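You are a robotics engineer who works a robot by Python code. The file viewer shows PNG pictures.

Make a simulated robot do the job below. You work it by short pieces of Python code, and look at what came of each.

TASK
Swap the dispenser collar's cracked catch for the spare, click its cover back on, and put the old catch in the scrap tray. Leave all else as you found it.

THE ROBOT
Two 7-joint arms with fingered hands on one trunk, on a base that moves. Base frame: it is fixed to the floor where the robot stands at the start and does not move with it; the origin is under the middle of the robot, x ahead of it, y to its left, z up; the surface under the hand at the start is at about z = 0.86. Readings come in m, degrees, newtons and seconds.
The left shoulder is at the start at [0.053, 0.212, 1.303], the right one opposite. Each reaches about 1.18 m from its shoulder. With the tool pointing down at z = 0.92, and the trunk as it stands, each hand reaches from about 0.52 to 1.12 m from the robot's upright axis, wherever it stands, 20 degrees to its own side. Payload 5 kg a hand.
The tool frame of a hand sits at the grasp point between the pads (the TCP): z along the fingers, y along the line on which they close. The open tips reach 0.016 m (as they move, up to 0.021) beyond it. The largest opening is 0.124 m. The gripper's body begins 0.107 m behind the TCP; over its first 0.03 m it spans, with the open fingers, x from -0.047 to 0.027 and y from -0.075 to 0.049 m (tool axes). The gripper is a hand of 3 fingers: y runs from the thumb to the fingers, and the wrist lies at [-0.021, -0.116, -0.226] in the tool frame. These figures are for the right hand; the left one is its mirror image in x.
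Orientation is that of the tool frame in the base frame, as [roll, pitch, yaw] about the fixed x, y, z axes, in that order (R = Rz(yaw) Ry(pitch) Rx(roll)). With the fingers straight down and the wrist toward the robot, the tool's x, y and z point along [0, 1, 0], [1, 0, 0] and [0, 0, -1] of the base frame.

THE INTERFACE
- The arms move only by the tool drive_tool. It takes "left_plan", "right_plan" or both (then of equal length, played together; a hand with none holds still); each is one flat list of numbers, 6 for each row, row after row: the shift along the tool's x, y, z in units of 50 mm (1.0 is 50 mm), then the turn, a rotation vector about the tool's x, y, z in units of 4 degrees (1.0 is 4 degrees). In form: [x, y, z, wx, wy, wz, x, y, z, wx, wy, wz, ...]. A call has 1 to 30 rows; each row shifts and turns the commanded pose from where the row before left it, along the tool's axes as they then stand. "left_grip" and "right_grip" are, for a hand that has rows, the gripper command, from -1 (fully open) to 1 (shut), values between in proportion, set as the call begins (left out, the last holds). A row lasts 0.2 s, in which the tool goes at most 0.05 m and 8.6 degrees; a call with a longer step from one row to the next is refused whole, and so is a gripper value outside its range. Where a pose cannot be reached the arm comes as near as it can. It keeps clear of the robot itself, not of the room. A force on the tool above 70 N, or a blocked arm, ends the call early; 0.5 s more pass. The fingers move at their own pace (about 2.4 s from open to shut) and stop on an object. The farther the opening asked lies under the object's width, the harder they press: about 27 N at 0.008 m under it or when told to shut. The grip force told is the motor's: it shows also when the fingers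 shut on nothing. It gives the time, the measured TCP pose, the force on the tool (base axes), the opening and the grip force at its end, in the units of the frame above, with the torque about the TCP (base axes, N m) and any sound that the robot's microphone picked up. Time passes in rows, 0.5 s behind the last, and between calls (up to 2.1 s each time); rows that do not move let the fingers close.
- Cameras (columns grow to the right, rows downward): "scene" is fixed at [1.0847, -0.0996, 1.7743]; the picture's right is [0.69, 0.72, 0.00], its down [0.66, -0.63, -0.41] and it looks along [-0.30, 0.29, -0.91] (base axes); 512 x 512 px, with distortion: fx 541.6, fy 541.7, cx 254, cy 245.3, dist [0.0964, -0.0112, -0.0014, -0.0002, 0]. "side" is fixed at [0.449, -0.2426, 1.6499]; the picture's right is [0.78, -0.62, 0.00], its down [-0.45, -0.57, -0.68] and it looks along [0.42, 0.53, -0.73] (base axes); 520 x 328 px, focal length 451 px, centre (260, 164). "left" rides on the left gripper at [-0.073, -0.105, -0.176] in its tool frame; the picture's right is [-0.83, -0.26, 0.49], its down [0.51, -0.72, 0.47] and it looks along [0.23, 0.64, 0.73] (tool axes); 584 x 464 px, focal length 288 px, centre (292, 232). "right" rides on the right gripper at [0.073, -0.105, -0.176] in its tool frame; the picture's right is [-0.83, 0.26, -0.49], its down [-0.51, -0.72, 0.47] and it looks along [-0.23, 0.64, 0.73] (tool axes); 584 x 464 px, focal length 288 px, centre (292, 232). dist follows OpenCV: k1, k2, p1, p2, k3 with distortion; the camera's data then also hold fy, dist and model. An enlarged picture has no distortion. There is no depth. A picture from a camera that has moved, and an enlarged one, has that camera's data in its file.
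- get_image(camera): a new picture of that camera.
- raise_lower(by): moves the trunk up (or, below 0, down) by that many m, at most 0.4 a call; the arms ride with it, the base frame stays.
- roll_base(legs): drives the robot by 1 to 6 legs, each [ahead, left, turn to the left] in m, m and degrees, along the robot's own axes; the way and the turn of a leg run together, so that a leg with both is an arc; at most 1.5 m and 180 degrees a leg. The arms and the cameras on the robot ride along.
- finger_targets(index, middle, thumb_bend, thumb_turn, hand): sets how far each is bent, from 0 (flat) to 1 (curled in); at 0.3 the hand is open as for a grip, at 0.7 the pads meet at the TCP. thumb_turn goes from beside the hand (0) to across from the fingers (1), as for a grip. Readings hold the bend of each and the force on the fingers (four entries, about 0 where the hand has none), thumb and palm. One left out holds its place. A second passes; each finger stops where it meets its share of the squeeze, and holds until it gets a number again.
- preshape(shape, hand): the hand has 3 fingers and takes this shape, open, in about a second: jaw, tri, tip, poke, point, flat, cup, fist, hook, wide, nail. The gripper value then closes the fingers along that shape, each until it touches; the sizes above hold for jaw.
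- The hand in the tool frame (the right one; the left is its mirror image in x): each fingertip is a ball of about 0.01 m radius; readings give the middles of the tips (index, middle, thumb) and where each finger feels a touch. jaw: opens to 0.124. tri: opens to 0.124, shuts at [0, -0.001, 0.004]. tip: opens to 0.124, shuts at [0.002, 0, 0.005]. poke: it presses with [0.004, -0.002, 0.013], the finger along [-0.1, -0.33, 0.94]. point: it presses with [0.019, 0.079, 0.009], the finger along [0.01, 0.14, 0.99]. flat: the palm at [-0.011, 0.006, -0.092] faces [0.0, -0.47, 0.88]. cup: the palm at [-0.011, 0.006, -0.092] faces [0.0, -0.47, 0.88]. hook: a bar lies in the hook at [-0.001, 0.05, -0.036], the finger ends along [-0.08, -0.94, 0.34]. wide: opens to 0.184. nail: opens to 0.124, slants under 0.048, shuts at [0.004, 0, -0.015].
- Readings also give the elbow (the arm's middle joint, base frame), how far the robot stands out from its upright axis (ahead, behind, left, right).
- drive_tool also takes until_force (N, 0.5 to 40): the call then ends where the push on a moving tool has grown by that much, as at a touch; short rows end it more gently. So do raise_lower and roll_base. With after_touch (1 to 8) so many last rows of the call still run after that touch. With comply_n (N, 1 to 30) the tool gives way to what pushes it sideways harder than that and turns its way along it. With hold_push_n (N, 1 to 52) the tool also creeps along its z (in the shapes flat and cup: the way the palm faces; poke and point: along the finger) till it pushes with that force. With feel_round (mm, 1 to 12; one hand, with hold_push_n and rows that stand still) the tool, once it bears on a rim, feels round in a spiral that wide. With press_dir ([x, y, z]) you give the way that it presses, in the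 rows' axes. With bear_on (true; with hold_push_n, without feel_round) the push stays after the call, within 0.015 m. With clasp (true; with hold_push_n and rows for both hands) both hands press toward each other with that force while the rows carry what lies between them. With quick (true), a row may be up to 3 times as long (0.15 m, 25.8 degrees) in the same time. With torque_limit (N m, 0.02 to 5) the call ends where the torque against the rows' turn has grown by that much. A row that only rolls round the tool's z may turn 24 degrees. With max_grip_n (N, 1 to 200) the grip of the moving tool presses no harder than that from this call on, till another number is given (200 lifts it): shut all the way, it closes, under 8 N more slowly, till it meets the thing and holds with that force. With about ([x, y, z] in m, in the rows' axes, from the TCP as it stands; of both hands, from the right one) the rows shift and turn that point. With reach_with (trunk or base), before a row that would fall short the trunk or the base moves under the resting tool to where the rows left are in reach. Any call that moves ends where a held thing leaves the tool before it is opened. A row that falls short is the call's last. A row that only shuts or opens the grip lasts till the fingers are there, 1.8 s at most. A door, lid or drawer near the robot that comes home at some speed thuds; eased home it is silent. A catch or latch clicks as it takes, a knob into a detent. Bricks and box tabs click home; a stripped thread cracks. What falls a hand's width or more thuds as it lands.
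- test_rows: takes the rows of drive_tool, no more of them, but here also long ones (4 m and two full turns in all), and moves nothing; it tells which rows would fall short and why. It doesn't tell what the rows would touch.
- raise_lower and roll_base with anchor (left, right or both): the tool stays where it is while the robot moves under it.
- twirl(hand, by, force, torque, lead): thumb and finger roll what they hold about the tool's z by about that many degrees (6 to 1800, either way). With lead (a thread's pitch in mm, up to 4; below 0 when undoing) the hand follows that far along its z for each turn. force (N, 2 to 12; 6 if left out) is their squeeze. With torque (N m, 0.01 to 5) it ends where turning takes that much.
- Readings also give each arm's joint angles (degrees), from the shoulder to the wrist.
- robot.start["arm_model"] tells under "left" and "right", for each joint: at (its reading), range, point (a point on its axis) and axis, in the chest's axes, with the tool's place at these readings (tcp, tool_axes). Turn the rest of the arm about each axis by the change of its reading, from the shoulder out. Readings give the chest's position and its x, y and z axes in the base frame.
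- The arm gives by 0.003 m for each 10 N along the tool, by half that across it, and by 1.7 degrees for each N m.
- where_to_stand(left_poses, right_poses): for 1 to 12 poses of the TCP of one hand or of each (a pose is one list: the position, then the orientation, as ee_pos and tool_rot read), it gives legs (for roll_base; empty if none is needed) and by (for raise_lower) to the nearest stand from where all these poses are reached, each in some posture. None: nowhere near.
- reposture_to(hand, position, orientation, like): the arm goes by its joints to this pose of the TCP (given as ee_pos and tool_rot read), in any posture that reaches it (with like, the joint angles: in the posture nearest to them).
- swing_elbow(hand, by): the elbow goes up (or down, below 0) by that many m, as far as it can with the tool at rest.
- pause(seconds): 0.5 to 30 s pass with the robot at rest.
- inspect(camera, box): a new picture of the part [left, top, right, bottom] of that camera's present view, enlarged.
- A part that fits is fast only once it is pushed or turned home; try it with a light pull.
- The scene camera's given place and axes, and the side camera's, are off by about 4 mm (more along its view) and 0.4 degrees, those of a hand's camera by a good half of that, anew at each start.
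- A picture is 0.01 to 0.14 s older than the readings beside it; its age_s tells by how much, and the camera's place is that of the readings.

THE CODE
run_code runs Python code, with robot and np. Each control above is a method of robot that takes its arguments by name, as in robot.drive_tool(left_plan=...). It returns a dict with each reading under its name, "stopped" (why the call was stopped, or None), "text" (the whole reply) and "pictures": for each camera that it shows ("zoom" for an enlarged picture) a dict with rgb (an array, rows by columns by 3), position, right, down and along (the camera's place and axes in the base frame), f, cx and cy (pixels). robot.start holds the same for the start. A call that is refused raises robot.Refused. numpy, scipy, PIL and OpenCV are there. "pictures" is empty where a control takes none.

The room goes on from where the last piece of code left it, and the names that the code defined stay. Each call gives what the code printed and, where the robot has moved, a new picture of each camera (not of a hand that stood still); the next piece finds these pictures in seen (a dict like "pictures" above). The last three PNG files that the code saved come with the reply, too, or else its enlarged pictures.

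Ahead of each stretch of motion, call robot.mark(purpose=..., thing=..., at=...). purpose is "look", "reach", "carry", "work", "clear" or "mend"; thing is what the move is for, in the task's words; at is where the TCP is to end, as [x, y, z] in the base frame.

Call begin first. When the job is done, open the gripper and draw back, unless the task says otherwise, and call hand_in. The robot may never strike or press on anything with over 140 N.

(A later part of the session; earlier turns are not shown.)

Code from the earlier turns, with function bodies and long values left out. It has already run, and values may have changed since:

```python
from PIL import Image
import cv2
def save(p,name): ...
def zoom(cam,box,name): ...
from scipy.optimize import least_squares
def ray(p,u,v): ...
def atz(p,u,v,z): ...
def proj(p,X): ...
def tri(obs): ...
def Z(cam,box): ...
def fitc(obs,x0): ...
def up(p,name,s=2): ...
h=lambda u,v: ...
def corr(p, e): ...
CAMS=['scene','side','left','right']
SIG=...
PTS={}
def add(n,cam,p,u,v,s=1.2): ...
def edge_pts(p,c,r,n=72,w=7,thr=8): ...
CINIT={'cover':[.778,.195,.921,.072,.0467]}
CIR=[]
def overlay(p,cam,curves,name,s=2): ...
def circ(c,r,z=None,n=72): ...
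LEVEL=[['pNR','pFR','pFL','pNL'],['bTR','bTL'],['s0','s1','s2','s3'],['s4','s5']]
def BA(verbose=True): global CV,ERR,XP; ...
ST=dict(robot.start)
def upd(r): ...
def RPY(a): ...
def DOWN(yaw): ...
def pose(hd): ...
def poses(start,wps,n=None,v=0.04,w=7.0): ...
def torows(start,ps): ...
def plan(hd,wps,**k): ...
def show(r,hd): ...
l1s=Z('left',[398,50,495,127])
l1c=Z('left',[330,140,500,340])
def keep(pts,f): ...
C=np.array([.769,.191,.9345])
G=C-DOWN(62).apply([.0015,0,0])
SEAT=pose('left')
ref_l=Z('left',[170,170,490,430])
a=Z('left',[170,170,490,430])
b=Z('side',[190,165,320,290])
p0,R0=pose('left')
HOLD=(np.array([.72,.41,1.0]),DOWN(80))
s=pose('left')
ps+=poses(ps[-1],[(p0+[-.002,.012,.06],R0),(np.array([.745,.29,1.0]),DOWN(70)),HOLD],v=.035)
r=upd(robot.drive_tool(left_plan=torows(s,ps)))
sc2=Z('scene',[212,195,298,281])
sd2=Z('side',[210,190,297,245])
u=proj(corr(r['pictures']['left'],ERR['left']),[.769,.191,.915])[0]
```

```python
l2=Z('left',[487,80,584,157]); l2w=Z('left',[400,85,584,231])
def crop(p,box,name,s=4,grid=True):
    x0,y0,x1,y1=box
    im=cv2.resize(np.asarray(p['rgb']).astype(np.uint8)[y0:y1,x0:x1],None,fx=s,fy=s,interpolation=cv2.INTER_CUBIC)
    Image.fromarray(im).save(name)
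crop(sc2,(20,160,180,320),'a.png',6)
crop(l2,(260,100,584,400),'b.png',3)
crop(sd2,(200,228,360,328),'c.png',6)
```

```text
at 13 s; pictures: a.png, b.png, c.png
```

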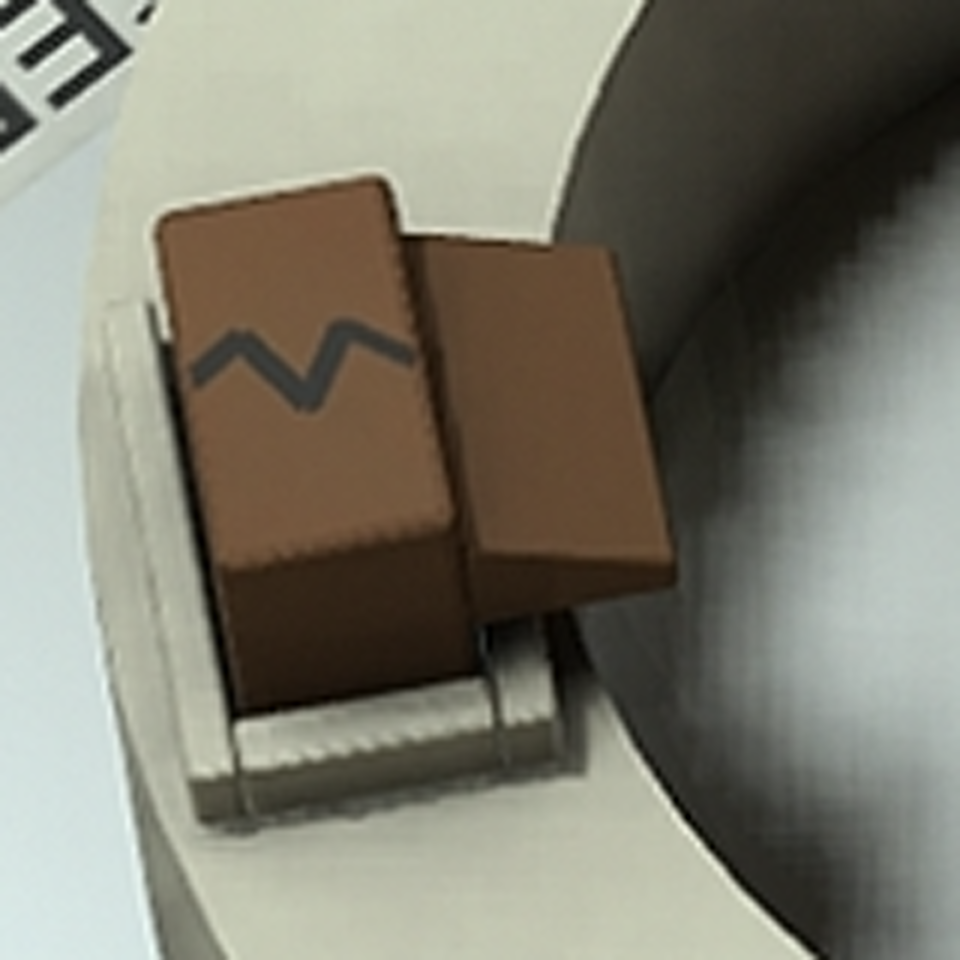

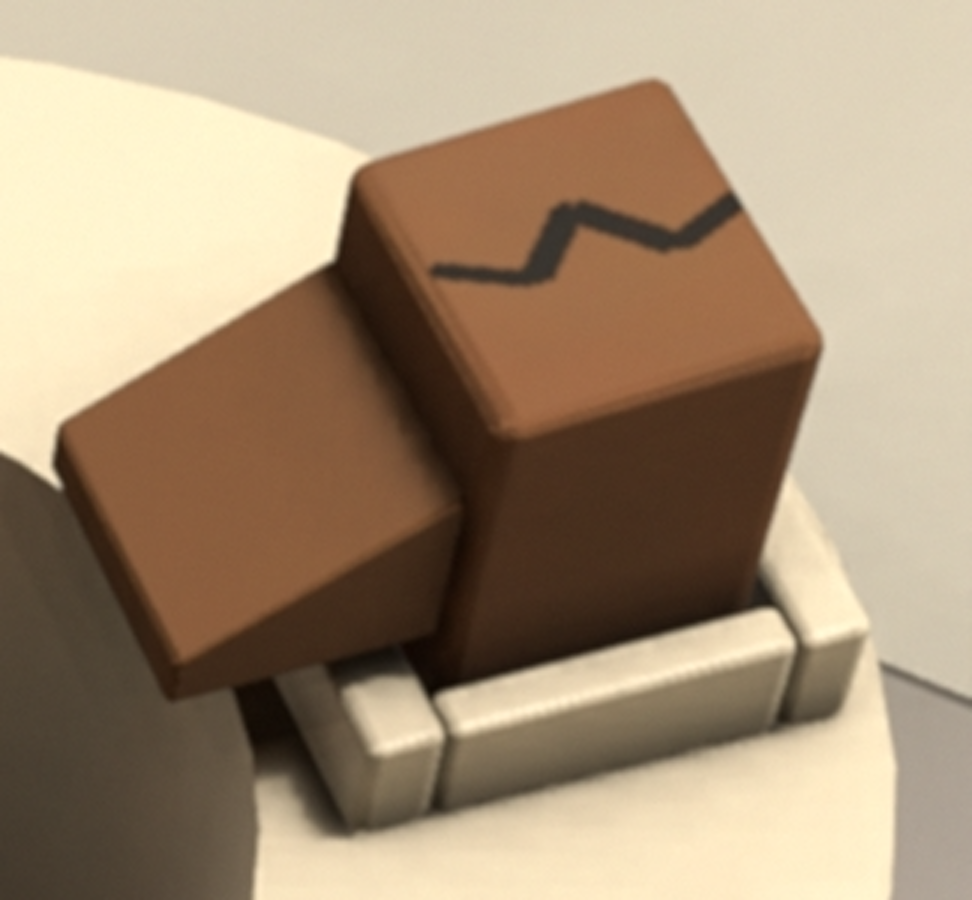

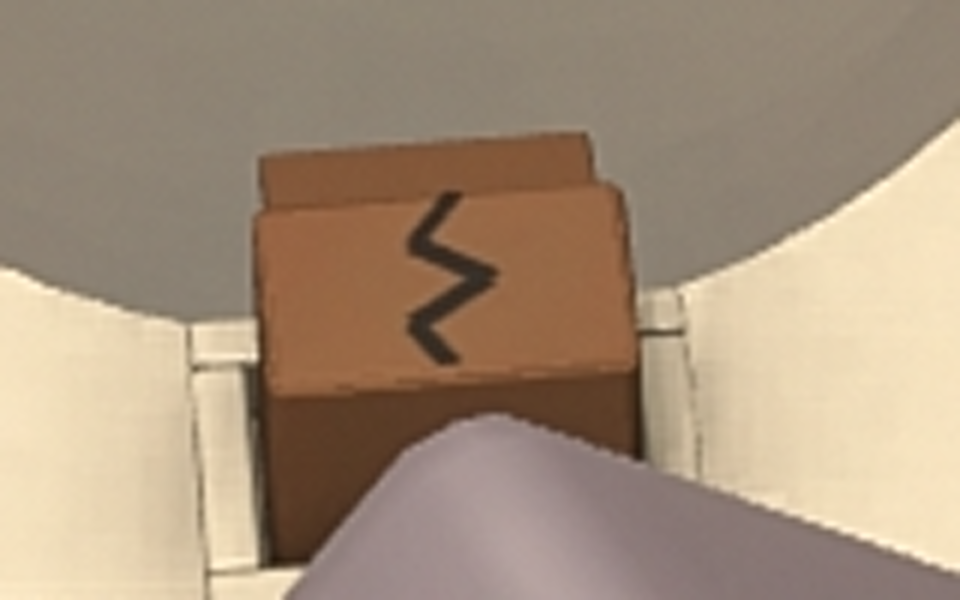

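```python
fs=lambda u,v:(20+u/6,160+v/6); fl=lambda u,v:(260+u/3,100+v/3); fd=lambda u,v:(200+u/6,228+v/6)
for n,a,b,c in [('oA',(156,216),(822,347),(270,396)),('oB',(386,174),(508,438),(254,212)),('oC',(456,527),(356,172),(620,183)),('oD',(219,568),(660,76),(640,370)),
  ('tL',(610,250),(178,665),(259,157)),('tR',(672,558),(62,428),(588,131)),('kOL',(105,305),(868,630),None),('kIL',None,(372,755),(188,325)),('kIR',(555,716),None,(682,290))]:
    if a: add(n,'scene',sc2,*fs(*a),1)
    if b: add(n,'left',l2,*fl(*b),2.5)
    if c: add(n,'side',sd2,*fd(*c),1)
LEVEL+=[['oA','oB','oC','oD'],['tL','tR'],['kOL','kIL','kIR']]
CINIT['collar']=[.769,.191,.906,.067,.044]
CINIT['cover']=list(CV['cover'])
CIR.append((('collar',0),'scene',sc2,np.array([(256,26),(478,225),(256,426),(36,225)],float),.0005))
CIR.append((('collar',1),'scene',sc2,np.array([(256,91),(401,222),(256,354),(114,200)],float),.0005))
CIR.append((('collar',0),'side',sd2,np.array([(262,21),(460,180),(65,185)],float),.0005))
CIR.append((('collar',1),'side',sd2,np.array([(262,73),(392,175),(133,182)],float),.0005))
BA()
o=np.mean([XP[n] for n in ['oA','oB','oC','oD']],0); print('old top centre',o)
tv=XP['oD']+XP['oC']-XP['oA']-XP['oB']; print('width',np.linalg.norm(tv)/2,np.degrees(np.arctan2(tv[1],tv[0])))
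rv=XP['oB']+XP['oC']-XP['oA']-XP['oD']; print('thick',np.linalg.norm(rv)/2,np.degrees(np.arctan2(rv[1],rv[0])))
d=CV['collar'][:2]-o[:2]; print(np.linalg.norm(d),np.degrees(np.arctan2(d[1],d[0])))
print('socket',np.linalg.norm(XP['kIL']-XP['kIR']),np.linalg.norm(XP['kIL']-XP['kOL']),(XP['kOL']+XP['kIR'])/2)
```

```text
rms 0.7192994729592334 2
scene [ -0.9206  -1.7776 -14.5305] [ 0.0424 -0.3225  0.8751]
side [ 0.1384 -0.8399 -3.3878] [ 0.0918 -0.0814  0.0804]
left [-1.9814  4.4562  4.6262] [0.4933 0.0552 0.1312]
right [1.0674 0.3562 3.0823] [-0.0665  0.1654  0.0842]
pNR [0.6848 0.1128 0.8599]
pFR [0.8551 0.1022 0.8599]
pFL [0.8665 0.2723 0.8595]
pNL [0.6955 0.2835 0.8599]
bBR [0.8733 0.012  0.8587]
bTR [1.0239 0.0022 1.1249]
bTL [1.0486 0.4233 1.1251]
bBL [0.8995 0.4343 0.8646]
foot [1.0653 0.0017 0.8583]
s0 [ 0.8357 -0.1298  0.8818]
s1 [ 0.8551 -0.1316  0.8819]
s2 [ 0.8559 -0.1198  0.8817]
s3 [ 0.837  -0.1183  0.8817]
s4 [ 0.8383 -0.1077  0.8704]
s5 [ 0.8567 -0.1095  0.8705]
oA [0.7331 0.1467 0.9239]
oB [0.7394 0.1564 0.9239]
oC [0.756  0.1455 0.9239]
oD [0.7495 0.1357 0.9239]
tL [0.7462 0.1648 0.9133]
tR [0.761  0.155  0.9134]
kOL [0.7285 0.1462 0.908 ]
kIL [0.7386 0.1615 0.908 ]
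kIR [0.761  0.1464 0.908 ]
{'cover': array([0.7752, 0.1925, 0.9284, 0.0724, 0.0464]), 'collar': array([0.7755, 0.1928, 0.9022, 0.0676, 0.0443])}
old top centre [0.7445 0.1461 0.9239]
width 0.019822454125187416 -33.59325881496646
thick 0.011655188768963154 56.77804750684639
0.05611054693364915 56.434167102088516
socket 0.02701048074721781 0.018431084151697714 [0.7447 0.1463 0.908 ]
at 13 s; pictures: none, as the robot has not moved
```

```python
YS=56.5
gv=lambda w:float(1-2*w/.124)
pl=plan('right',[([.73,.07,1.035],DOWN(66)),([.741,.1435,.968],DOWN(YS))])
print(robot.test_rows(right_plan=pl)['text'])
robot.mark(purpose='reach',thing='cracked catch',at=[.741,.1435,.925])
r=upd(robot.preshape(shape='tip',hand='right'))
r=upd(robot.drive_tool(right_plan=pl,right_grip=gv(.042))); show(r,'right')
r3=Z('right',[200,230,400,390]); sc3=Z('scene',[185,185,285,285]); l3=Z('left',[440,20,584,150])
up(r3,'a.png');up(sc3,'b.png');up(l3,'c.png')
```

```text
every row is in reach
right fingertips at the last pose, as now bent (base frame): [[0.806, 0.112, 0.963], [0.793, 0.09, 0.962], [0.682, 0.183, 0.965]]
t 16.5 stopped None
  right ee_pos [0.7409, 0.1427, 0.9669]
  right tool_rot [-179.7, 0.3, 56.4]
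  right wrist_force [-0.1, -0.7, 0.5]
  right ft_torque [0.01, 0.04, 0.01]
  right width 0.0428
  right grip_force 0.1
  right finger forces [0.0, 0.0, 0.1, 0.0, 0.0, 0.0]
  right fingertips [[0.0012, 0.0307, 0.0047], [-0.0127, -0.0047, -0.0577], [0.0006, -0.0323, 0.0039]]
  right joint angles [90.2, 6.5, -77.7, 87.6, 32.6, -109.3, 101.8]
  right elbow [0.503, -0.2316, 1.1406]
  | right joints allow a turn about the tool's z of: [80.0, -250.0]
at 16 s; pictures: scene, right, side, a.png, b.png, c.png
```

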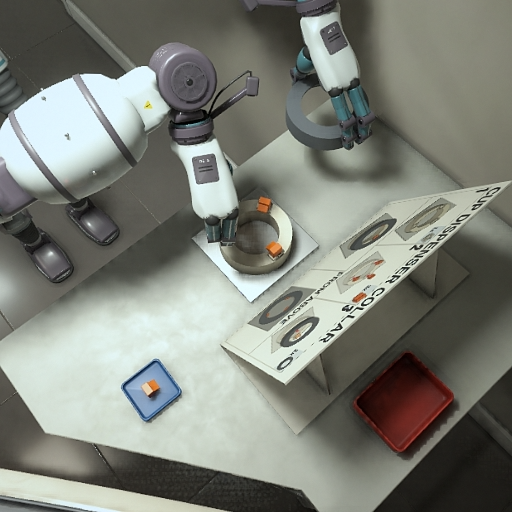

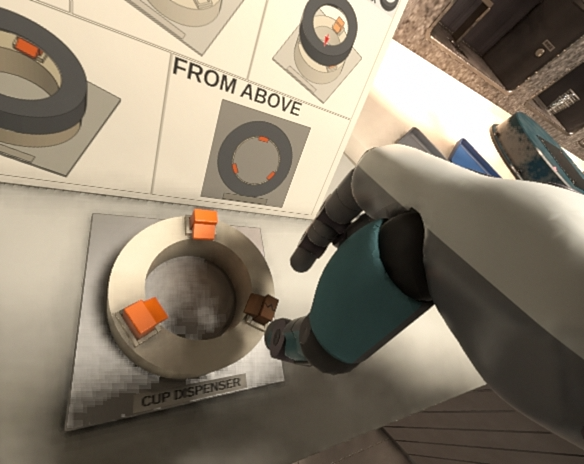

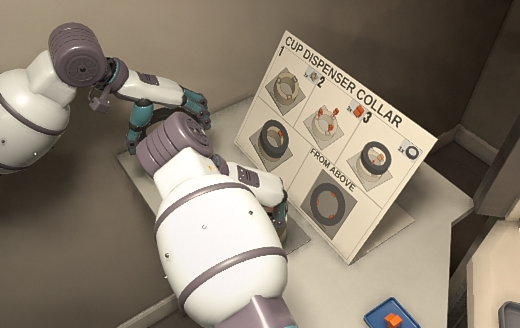

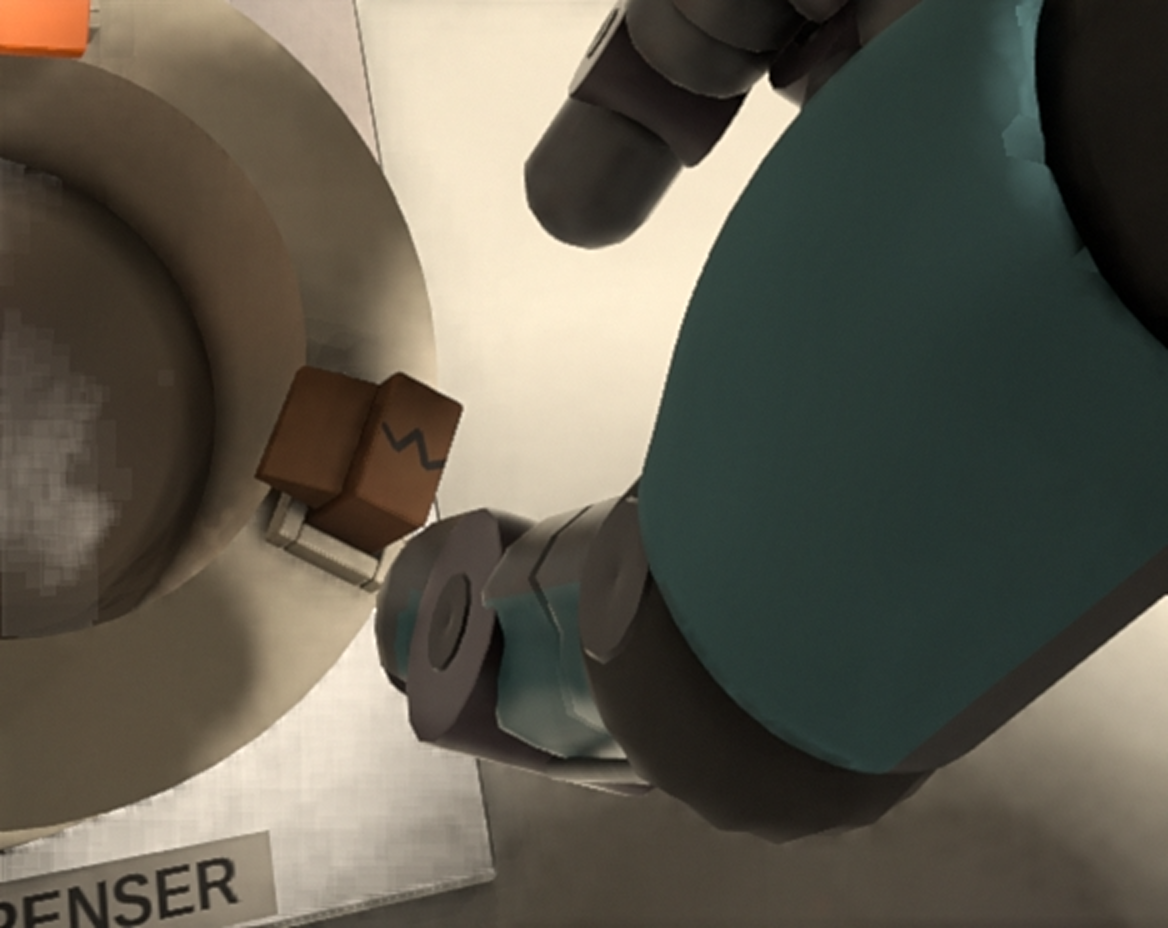

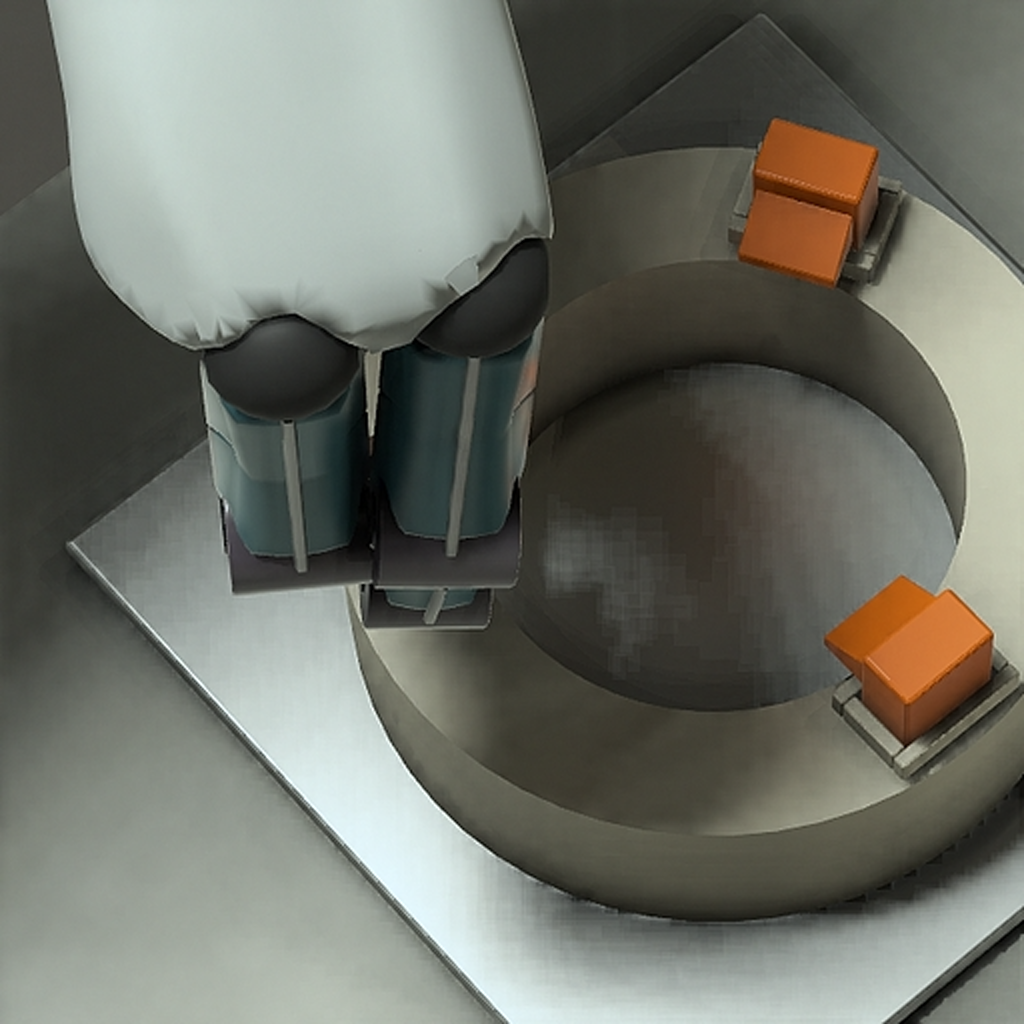

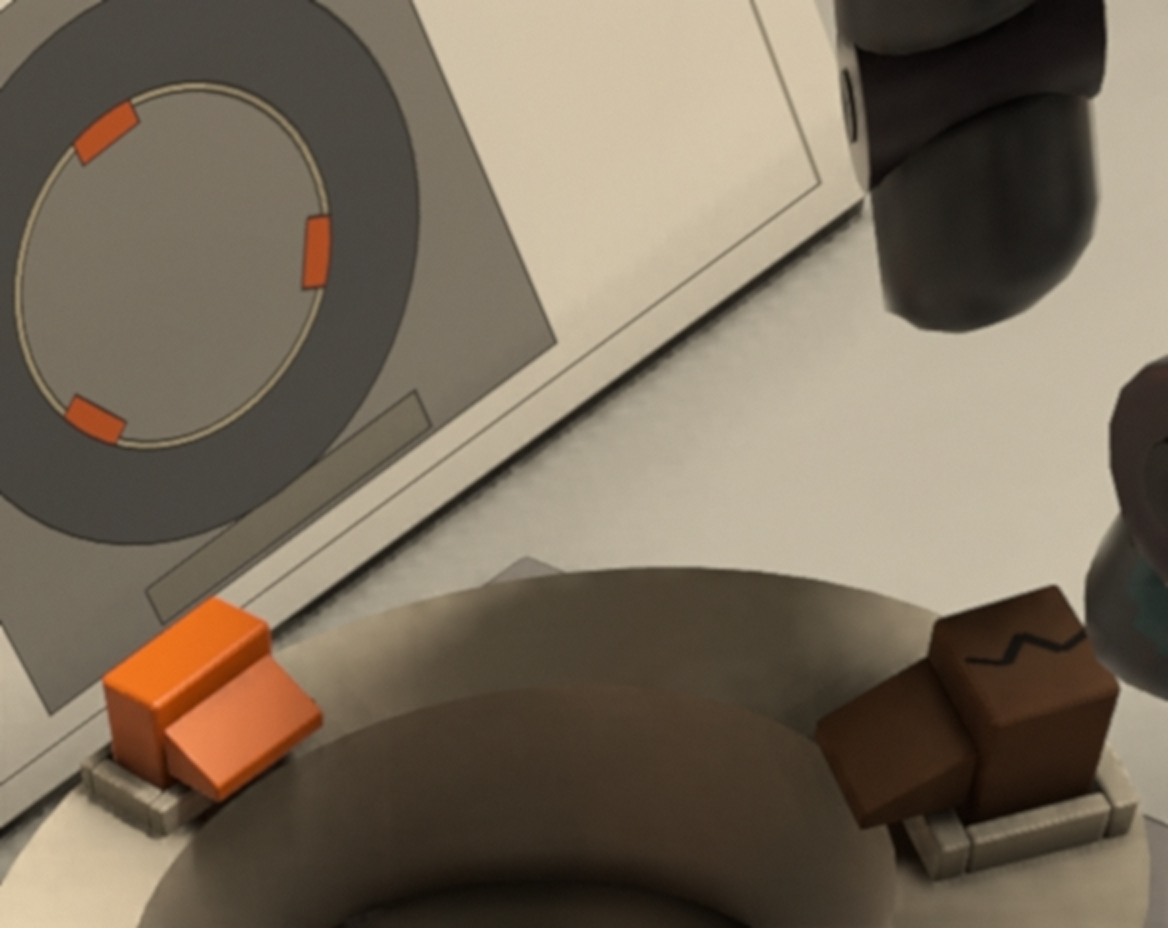

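```python
rF3=seen['right']; T3=pose('right')
r3w=Z('right',[50,195,350,445]); up(r3w,'a.png')
crop(r3,(110,170,250,310),'b.png',7)
# fingertip check
def toolpts(T,X): return T[0]+T[1].apply(X)
for e in (np.zeros(6),ERR['right']):
    print('idx',proj(corr(r3,e),toolpts(T3,ST['right_fingertips'][0])),'thumb',proj(corr(r3,e),toolpts(T3,ST['right_fingertips'][2])))
print('cam in tool',T3[1].inv().apply(r3['position']-T3[0]),[T3[1].inv().apply(r3[k]) for k in('right','down','along')])
crop(r3,(240,30,380,140),'c.png',7)
```

```text
idx [[291.0716  87.4087]] thumb [[229.5756 299.0722]]
idx [[285.233   86.1981]] thumb [[222.3251 301.2497]]
cam in tool [ 0.073  -0.106  -0.1753] [array([-0.8306,  0.2591, -0.493 ]), array([-0.5058, -0.721 ,  0.4735]), array([-0.2328,  0.6426,  0.7299])]
at 16 s; pictures: a.png, b.png, c.png
```

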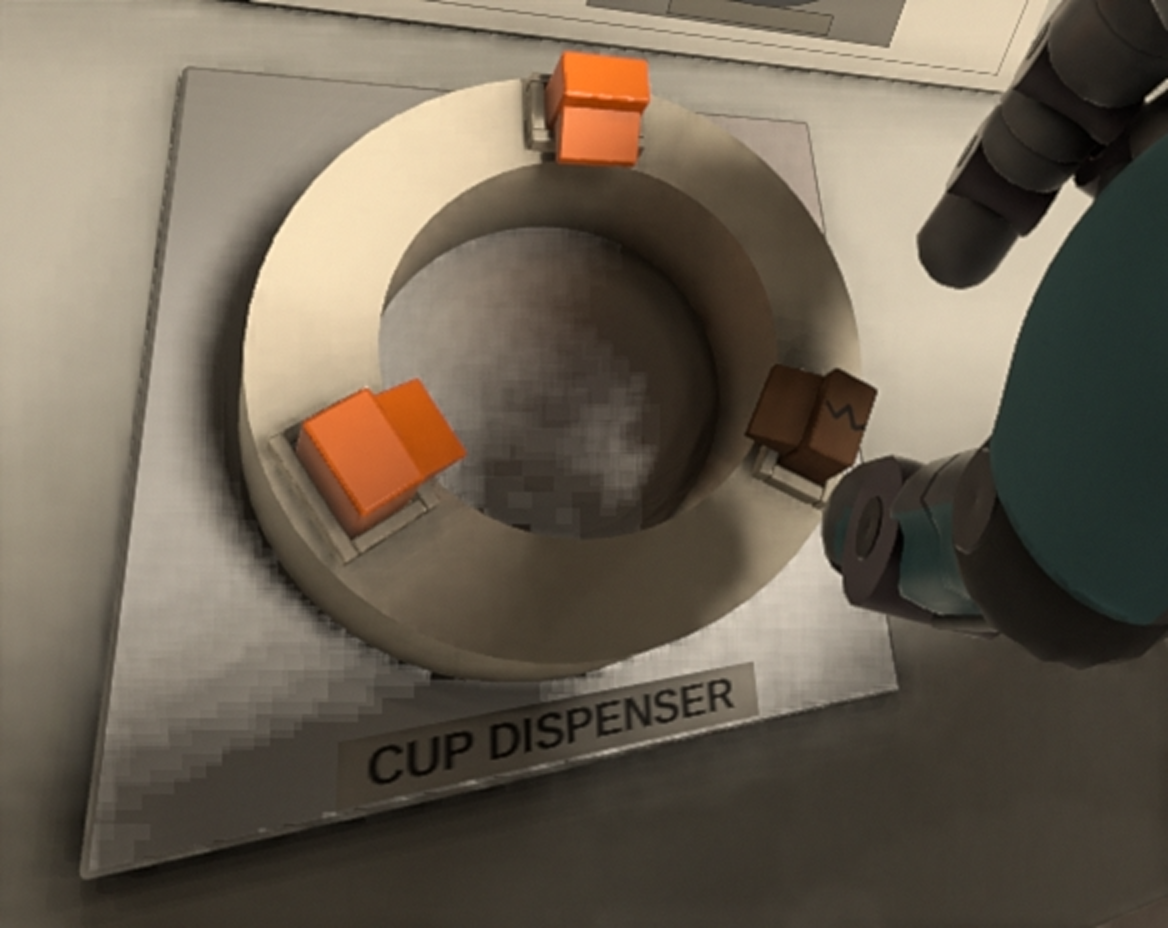

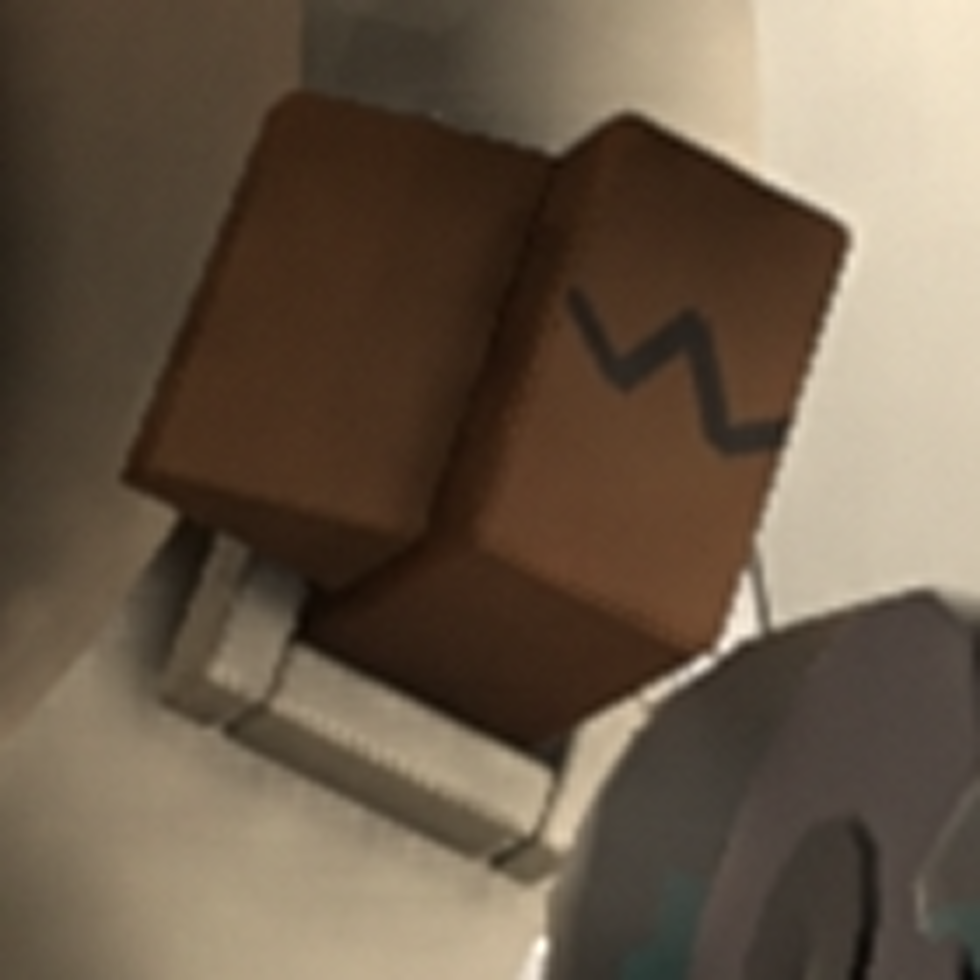

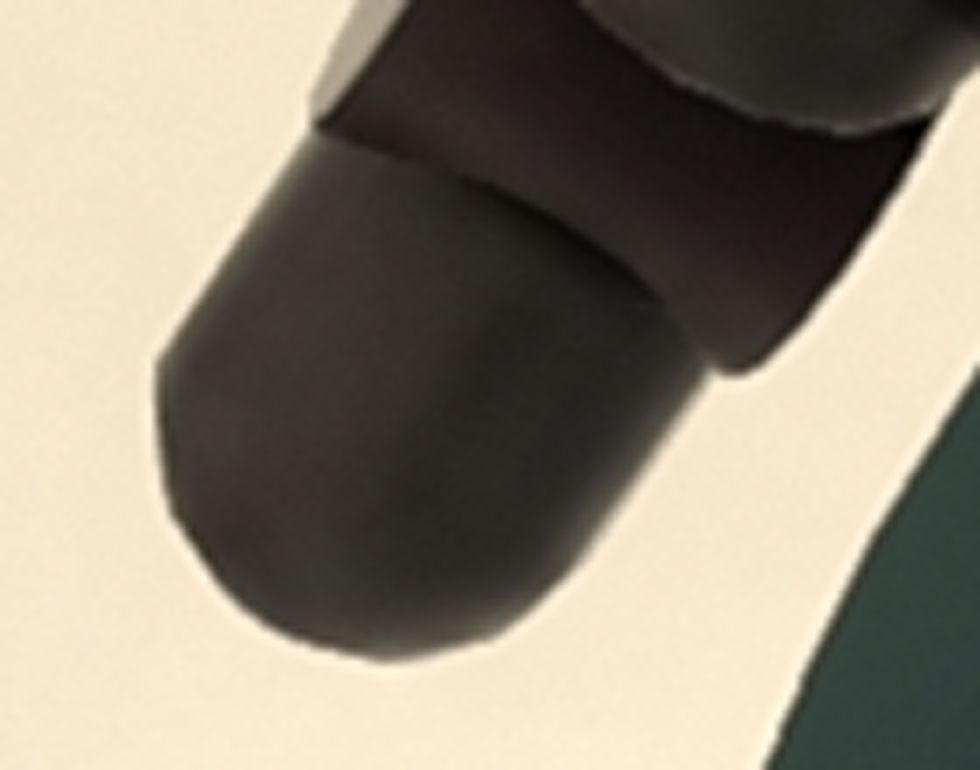

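```python
fr=lambda u,v:(110+u/7,170+v/7)
for n,uv in [('oA',(715,655)),('oB',(478,540)),('oC',(625,108)),('oD',(855,232)),('tL',(152,470)),('tR',(292,90)),('kIL',(207,675))]: add(n,'right',r3,*fr(*uv),1.2)
for n,uv in [('pFL',(186,68)),('pFR',(807,123)),('pNR',(898,688)),('pNL',(84,877))]: add(n,'right',r3w,uv[0]/2,uv[1]/2,1.0)
for n,uv in [('pNR',(70,545)),('pNL',(762,14))]: add(n,'scene',sc3,uv[0]/2,uv[1]/2,1.0)
CIR.append((('collar',0),'right',r3w,np.array([(245,350),(370,130),(470,85),(760,160),(860,350),(740,592),(550,663),(380,620)],float)/2,.0004))
CIR.append((('collar',1),'right',r3w,np.array([(379,345),(440,205),(530,165),(700,210),(776,345),(680,510),(580,539)],float)/2,.0004))
FIX=[('right',r3,toolpts(T3,[.0012,.0307,.0047]),(295,92.5),3.0)]
def BA(verbose=True):
    names=[n for n in PTS if len(PTS[n])>1]
    key=lambda c,p:(c,)+tuple(np.round(p['position'],4))
    keys=sorted({key(c,p) for n in names for c,p,*_ in PTS[n] if c in('left','right')}|{key(c,p) for _,c,p,*_ in CIR if c in('left','right')})
    x0=[0]*24
    for n in names: x0+=list(tri([(p,u,v) for c,p,u,v,s in PTS[n]])[0])
    off={}
    for k in CINIT: off[k]=len(x0); x0+=list(CINIT[k])
    for k in keys: off[k]=len(x0); x0+=[0]*6
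    def res(x):
        E={c:x[6*i:6*i+6] for i,c in enumerate(CAMS)}
        cache={}
        def cp(c,p):
            if id(p) not in cache:
                k=key(c,p); cache[id(p)]=corr(p,E[c]+(x[off[k]:off[k]+6] if k in off else 0))
            return cache[id(p)]
        r=[E[c]/SIG[c] for c in CAMS]+[x[off[k]:off[k]+6]/np.array([.0008]*3+[.002]*3) for k in keys]
        X={n:x[24+3*j:27+3*j] for j,n in enumerate(names)}
        for n in names:
            for c,p,u,v,s in PTS[n]: r.append((proj(cp(c,p),X[n])[0]-[u,v])/s)
        for c,p,Y,uv,s in FIX: r.append((proj(corr(p,E[c]),Y)[0]-uv)/s)
        for L in LEVEL:
            z=np.array([X[n][2] for n in L if n in X]); r.append((z-z.mean())/.0004)
        for (k,ri),c,p,pts,s in CIR:
            q=cp(c,p);y=x[off[k]:off[k]+len(CINIT[k])]
            d=q['along'][None]+q['right'][None]*(pts[:,:1]-q['cx'])/q['f']+q['down'][None]*(pts[:,1:]-q['cy'])/q['f']
            Y=q['position']+d*((y[2]-q['position'][2])/d[:,2])[:,None]
            r.append((np.hypot(Y[:,0]-y[0],Y[:,1]-y[1])-y[3+ri])/s)
        return np.concatenate(r)
    s=least_squares(res,np.array(x0,float),x_scale='jac',max_nfev=60)
    x=s.x
    global ERR,XP,CV,PERR
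    ERR={c:x[6*i:6*i+6] for i,c in enumerate(CAMS)};XP={n:x[24+3*j:27+3*j] for j,n in enumerate(names)}
    CV={k:x[off[k]:off[k]+len(CINIT[k])] for k in CINIT}; PERR={k:x[off[k]:off[k]+6] for k in keys}
    if verbose:
        print('rms',np.sqrt(np.mean(s.fun**2)),s.status)
        for c in CAMS: print(c,ERR[c][:3]*1000,np.degrees(ERR[c][3:]))
        for k in keys: print(k[0],np.array(k[1:]),PERR[k][:3]*1000,np.degrees(PERR[k][3:]))
        for n in XP: print(n,XP[n])
        print(CV)
    for n in names:
        for c,p,u,v,sg in PTS[n]:
            e=(proj(corr(p,ERR[c]+PERR.get(key(c,p),0)),XP[n])[0]-[u,v])/sg
            if verbose and np.abs(e).max()>2.2: print('  outlier',n,c,e)
BA()
def report():
    o=np.mean([XP[n] for n in ['oA','oB','oC','oD']],0); print('old top centre',o)
    tv=XP['oD']+XP['oC']-XP['oA']-XP['oB']; print('width',np.linalg.norm(tv)/2,np.degrees(np.arctan2(tv[1],tv[0]))+90)
    rv=XP['oB']+XP['oC']-XP['oA']-XP['oD']; print('thick',np.linalg.norm(rv)/2,np.degrees(np.arctan2(rv[1],rv[0])))
    d=CV['collar'][:2]-o[:2]; print(np.linalg.norm(d),np.degrees(np.arctan2(d[1],d[0])))
    return o
o=report(); print('in tool',T3[1].inv().apply(o-T3[0]))
```

```text
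rms 0.6794068102961913 2
scene [-2.121  -3.9175 -3.699 ] [ 0.2167 -0.4931  0.4876]
side [-0.2558 -0.1329  2.5402] [ 0.1267 -0.2453 -0.0072]
left [0.6302 0.793  0.8408] [ 0.0905 -0.0679  0.0635]
right [-0.639  -1.3316  1.1896] [-0.0648 -0.0455  0.0206]
left [0.5098 0.3428 1.2347] [ 0.1325 -0.1901  0.002 ] [ 0.0781  0.0536 -0.0297]
left [0.6038 0.3591 1.1742] [ 0.5116  0.0604 -0.5437] [0.0149 0.0887 0.0219]
left [0.6441 0.176  1.1499] [-0.5196  0.2863  0.6015] [-0.0528 -0.1724  0.036 ]
right [ 0.5898 -0.0796  1.2951] [-0.0049 -0.0329  0.4396] [-0.0197  0.0544  0.0431]
right [0.6943 0.2624 1.1424] [ 0.0928 -0.0029 -0.3849] [-0.0285 -0.0565 -0.0352]
pNR [0.6824 0.1121 0.8671]
pFR [0.8498 0.1027 0.8672]
pFL [0.8598 0.2704 0.8667]
pNL [0.6916 0.28   0.8676]
bBR [0.8681 0.0144 0.8654]
bTR [1.0172 0.0046 1.1278]
bTL [1.0388 0.4194 1.1281]
bBL [0.893  0.4304 0.8702]
foot [1.0575 0.0048 0.8646]
s0 [ 0.8324 -0.1256  0.8867]
s1 [ 0.8515 -0.1272  0.8869]
s2 [ 0.8522 -0.1157  0.8866]
s3 [ 0.8336 -0.1143  0.8867]
s4 [ 0.8347 -0.1037  0.8755]
s5 [ 0.8529 -0.1054  0.8757]
oA [0.7294 0.1458 0.9295]
oB [0.7355 0.1553 0.9296]
oC [0.7519 0.1447 0.9296]
oD [0.7456 0.135  0.9295]
tL [0.7421 0.1637 0.9191]
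tR [0.7568 0.1542 0.9192]
kOL [0.7247 0.1452 0.9139]
kIL [0.7346 0.1604 0.914 ]
kIR [0.7569 0.1457 0.9139]
{'cover': array([0.7707, 0.191 , 0.9345, 0.0713, 0.0456]), 'collar': array([0.771 , 0.1917, 0.9081, 0.0666, 0.0436])}
  outlier pFL left [-0.956  -2.5756]
  outlier pNL left [0.0911 2.462 ]
old top centre [0.7406 0.1452 0.9296]
width 0.019507253301587216 56.834755561401934
thick 0.011405303680811385 57.20982644294238
0.055620861768236524 56.79647096094615
in tool [ 0.0021 -0.0015  0.0373]
at 16 s; pictures: none, as the robot has not moved
```

```python
YS=56.8
GT=o-DOWN(YS).apply([.0013,-.0005,0]); GT[2]=.9278
r=upd(robot.drive_tool(right_plan=plan('right',[(GT,DOWN(YS))],n=4),right_grip=gv(.036)))
print(r['right_ee_pos'],r['right_tool_rot'],r['right_wrist_force'],r['right_finger forces'])
r4a=Z('right',[245,250,342,327]); T4a=pose('right')
r=upd(robot.drive_tool(right_plan=[0]*6,right_grip=1,max_grip_n=14)); show(r,'right')
T4=pose('right')
r4=Z('right',[245,250,342,327]); l4=Z('left',[487,70,584,147])
up(r4a,'a.png');up(r4,'b.png');up(l4,'c.png')
```

```text
[0.7402, 0.1441, 0.9275] [180.0, -0.2, 56.9] [0.0, 0.5, 0.1] [0.0, 0.0, 0.0, 0.0, 0.0, 0.0]
t 19.4 stopped None
  right ee_pos [0.74, 0.1443, 0.9273]
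  right tool_rot [-179.9, -0.3, 56.9]
  right wrist_force [-0.6, 1.2, 1.2]
  right ft_torque [0.0, 0.0, -0.02]
  right width 0.0175
  right grip_force 14.1
  right finger forces [11.7, 0.0, 0.0, 0.1, 13.0, 0.1]
  right fingertips [[0.0022, 0.0174, 0.0044], [-0.0137, -0.005, -0.0635], [-0.0001, -0.0168, 0.0026]]
  right joint angles [90.8, 7.2, -83.2, 86.6, 34.4, -104.4, 105.4]
  right elbow [0.5067, -0.2371, 1.1416]
  | right joints allow a turn about the tool's z of: [80.0, -250.0]
at 19 s; pictures: scene, right, side, a.png, b.png, c.png
```

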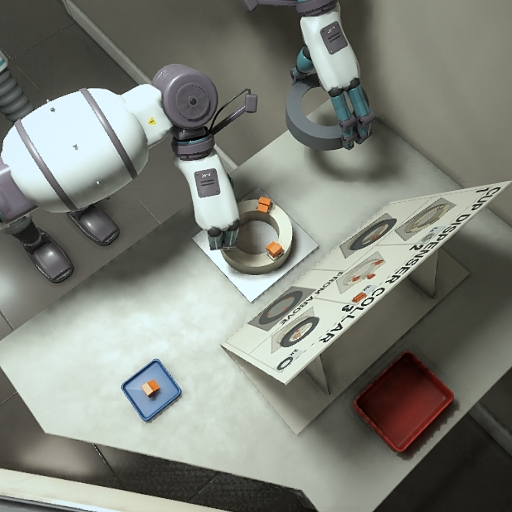

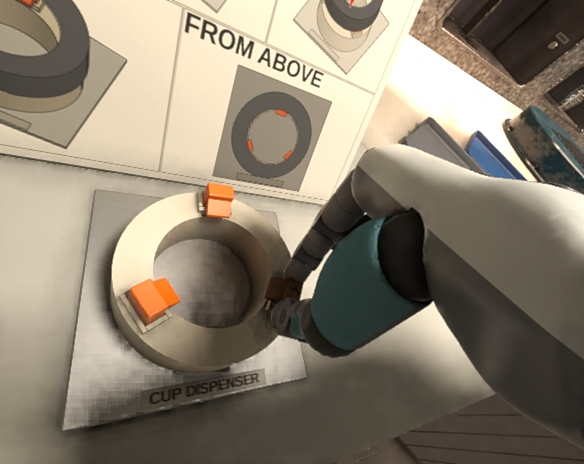

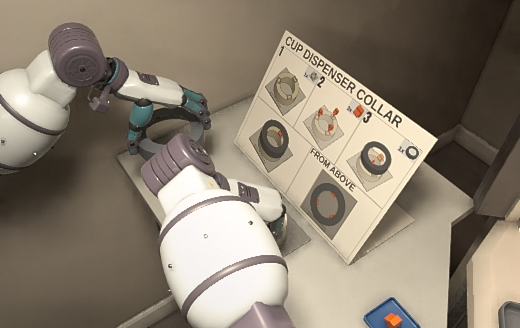

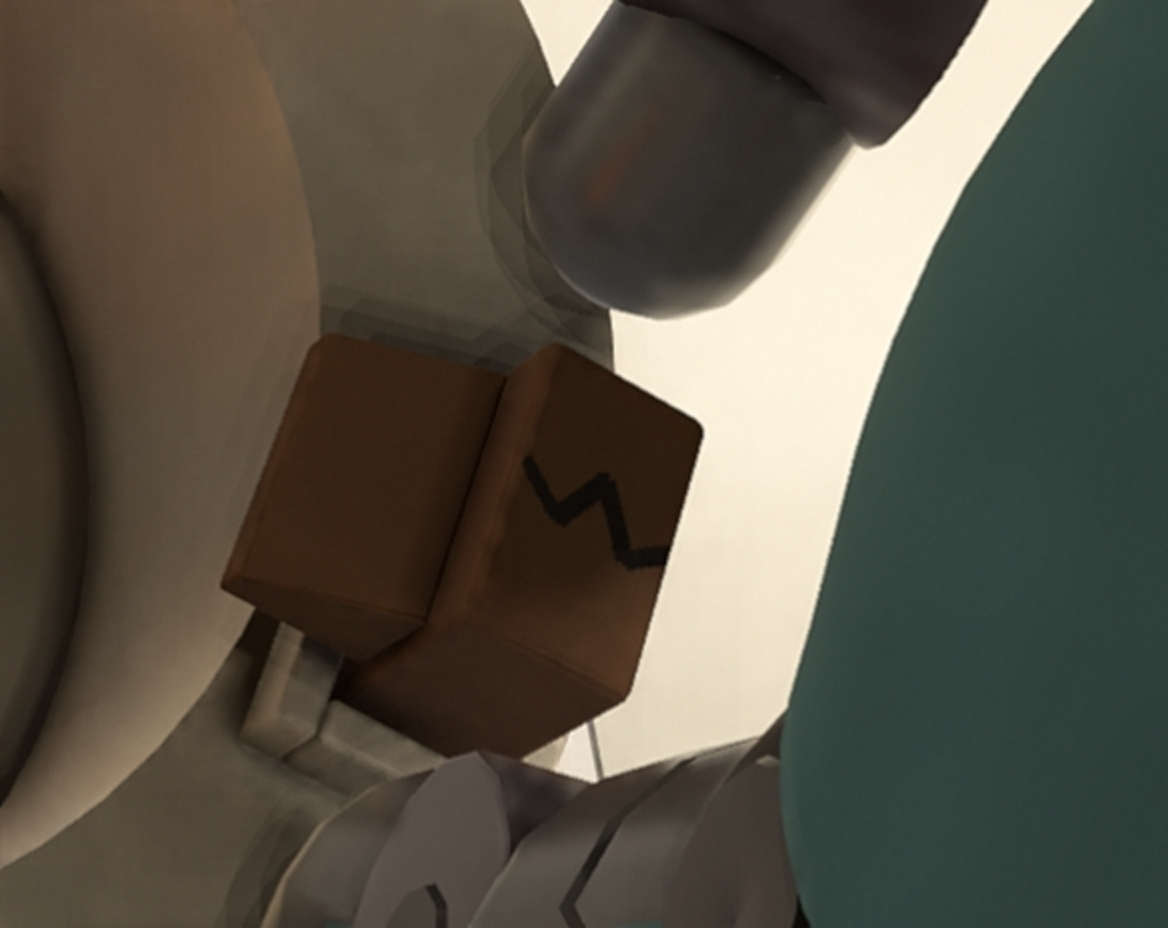

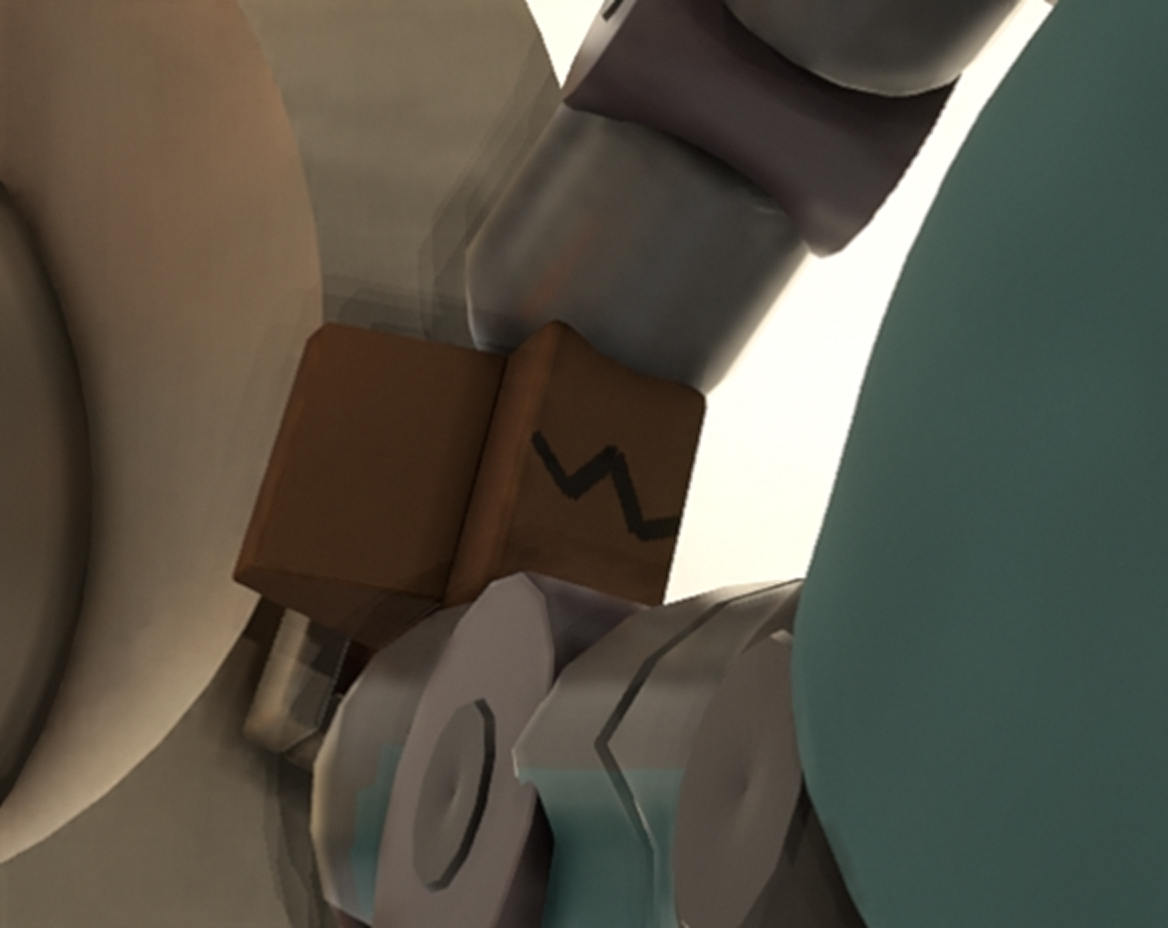

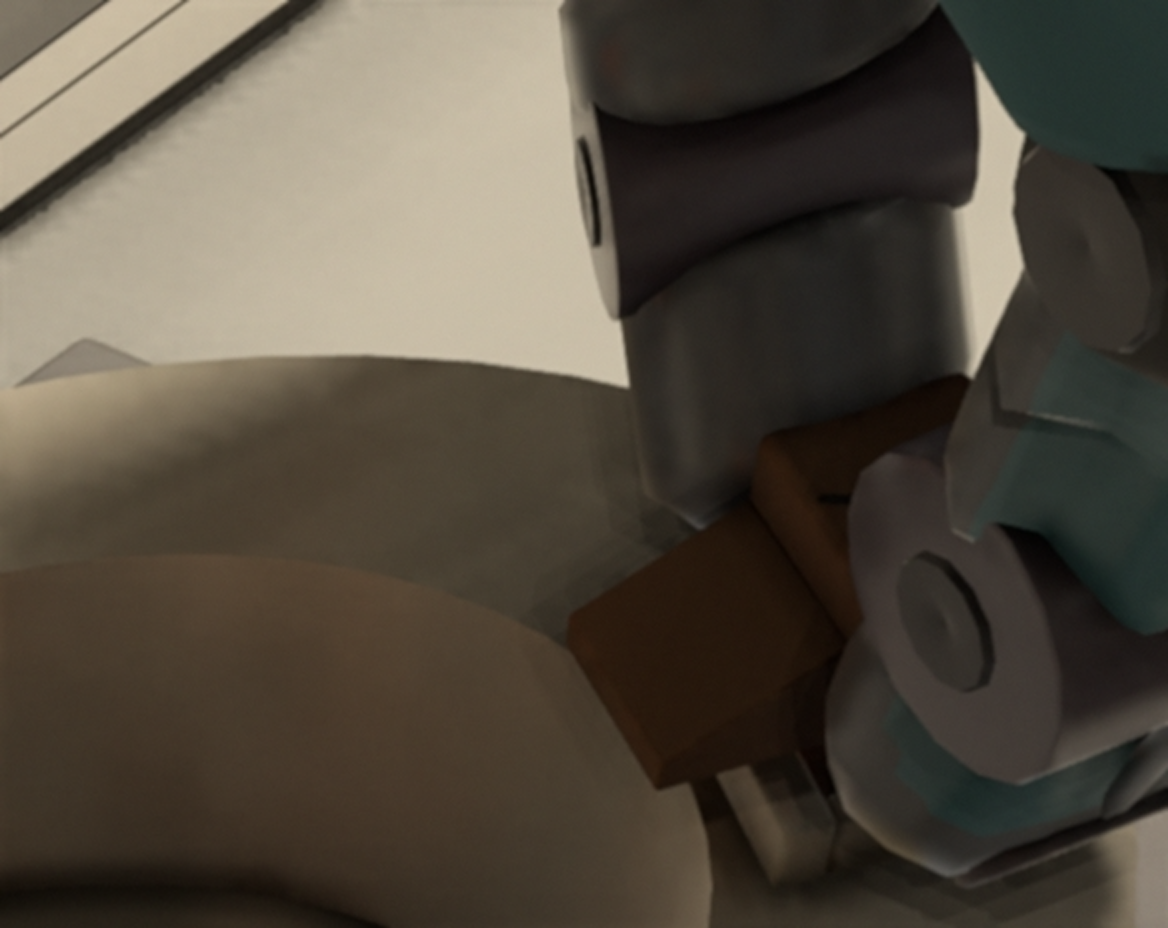

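```python
robot.mark(purpose='work',thing='cracked catch',at=[.74,.144,.947])
r=upd(robot.drive_tool(right_plan=[0,0,-.08,0,0,0]*5,until_force=12)); show(r,'right')
T5=pose('right')
r5=Z('right',[235,255,332,332]); l5=Z('left',[487,60,584,137]); 
up(r5,'a.png');up(l5,'b.png')
```

```text
t 20.9 stopped None
  right ee_pos [0.7418, 0.1456, 0.9475]
  right tool_rot [180.0, -0.3, 56.9]
  right wrist_force [0.8, 0.7, -0.1]
  right ft_torque [0.03, 0.04, 0.02]
  right width 0.0174
  right grip_force 14.6
  right finger forces [12.6, 0.0, 0.0, 0.0, 12.5, 0.0]
  right fingertips [[0.0022, 0.0174, 0.0044], [-0.0133, -0.0028, -0.0711], [-0.0001, -0.0168, 0.0026]]
  right joint angles [91.7, 7.1, -82.0, 87.2, 35.0, -105.8, 104.7]
  right elbow [0.5127, -0.2366, 1.1524]
  | right joints allow a turn about the tool's z of: [80.0, -250.0]
at 21 s; pictures: scene, right, side, a.png, b.png
```

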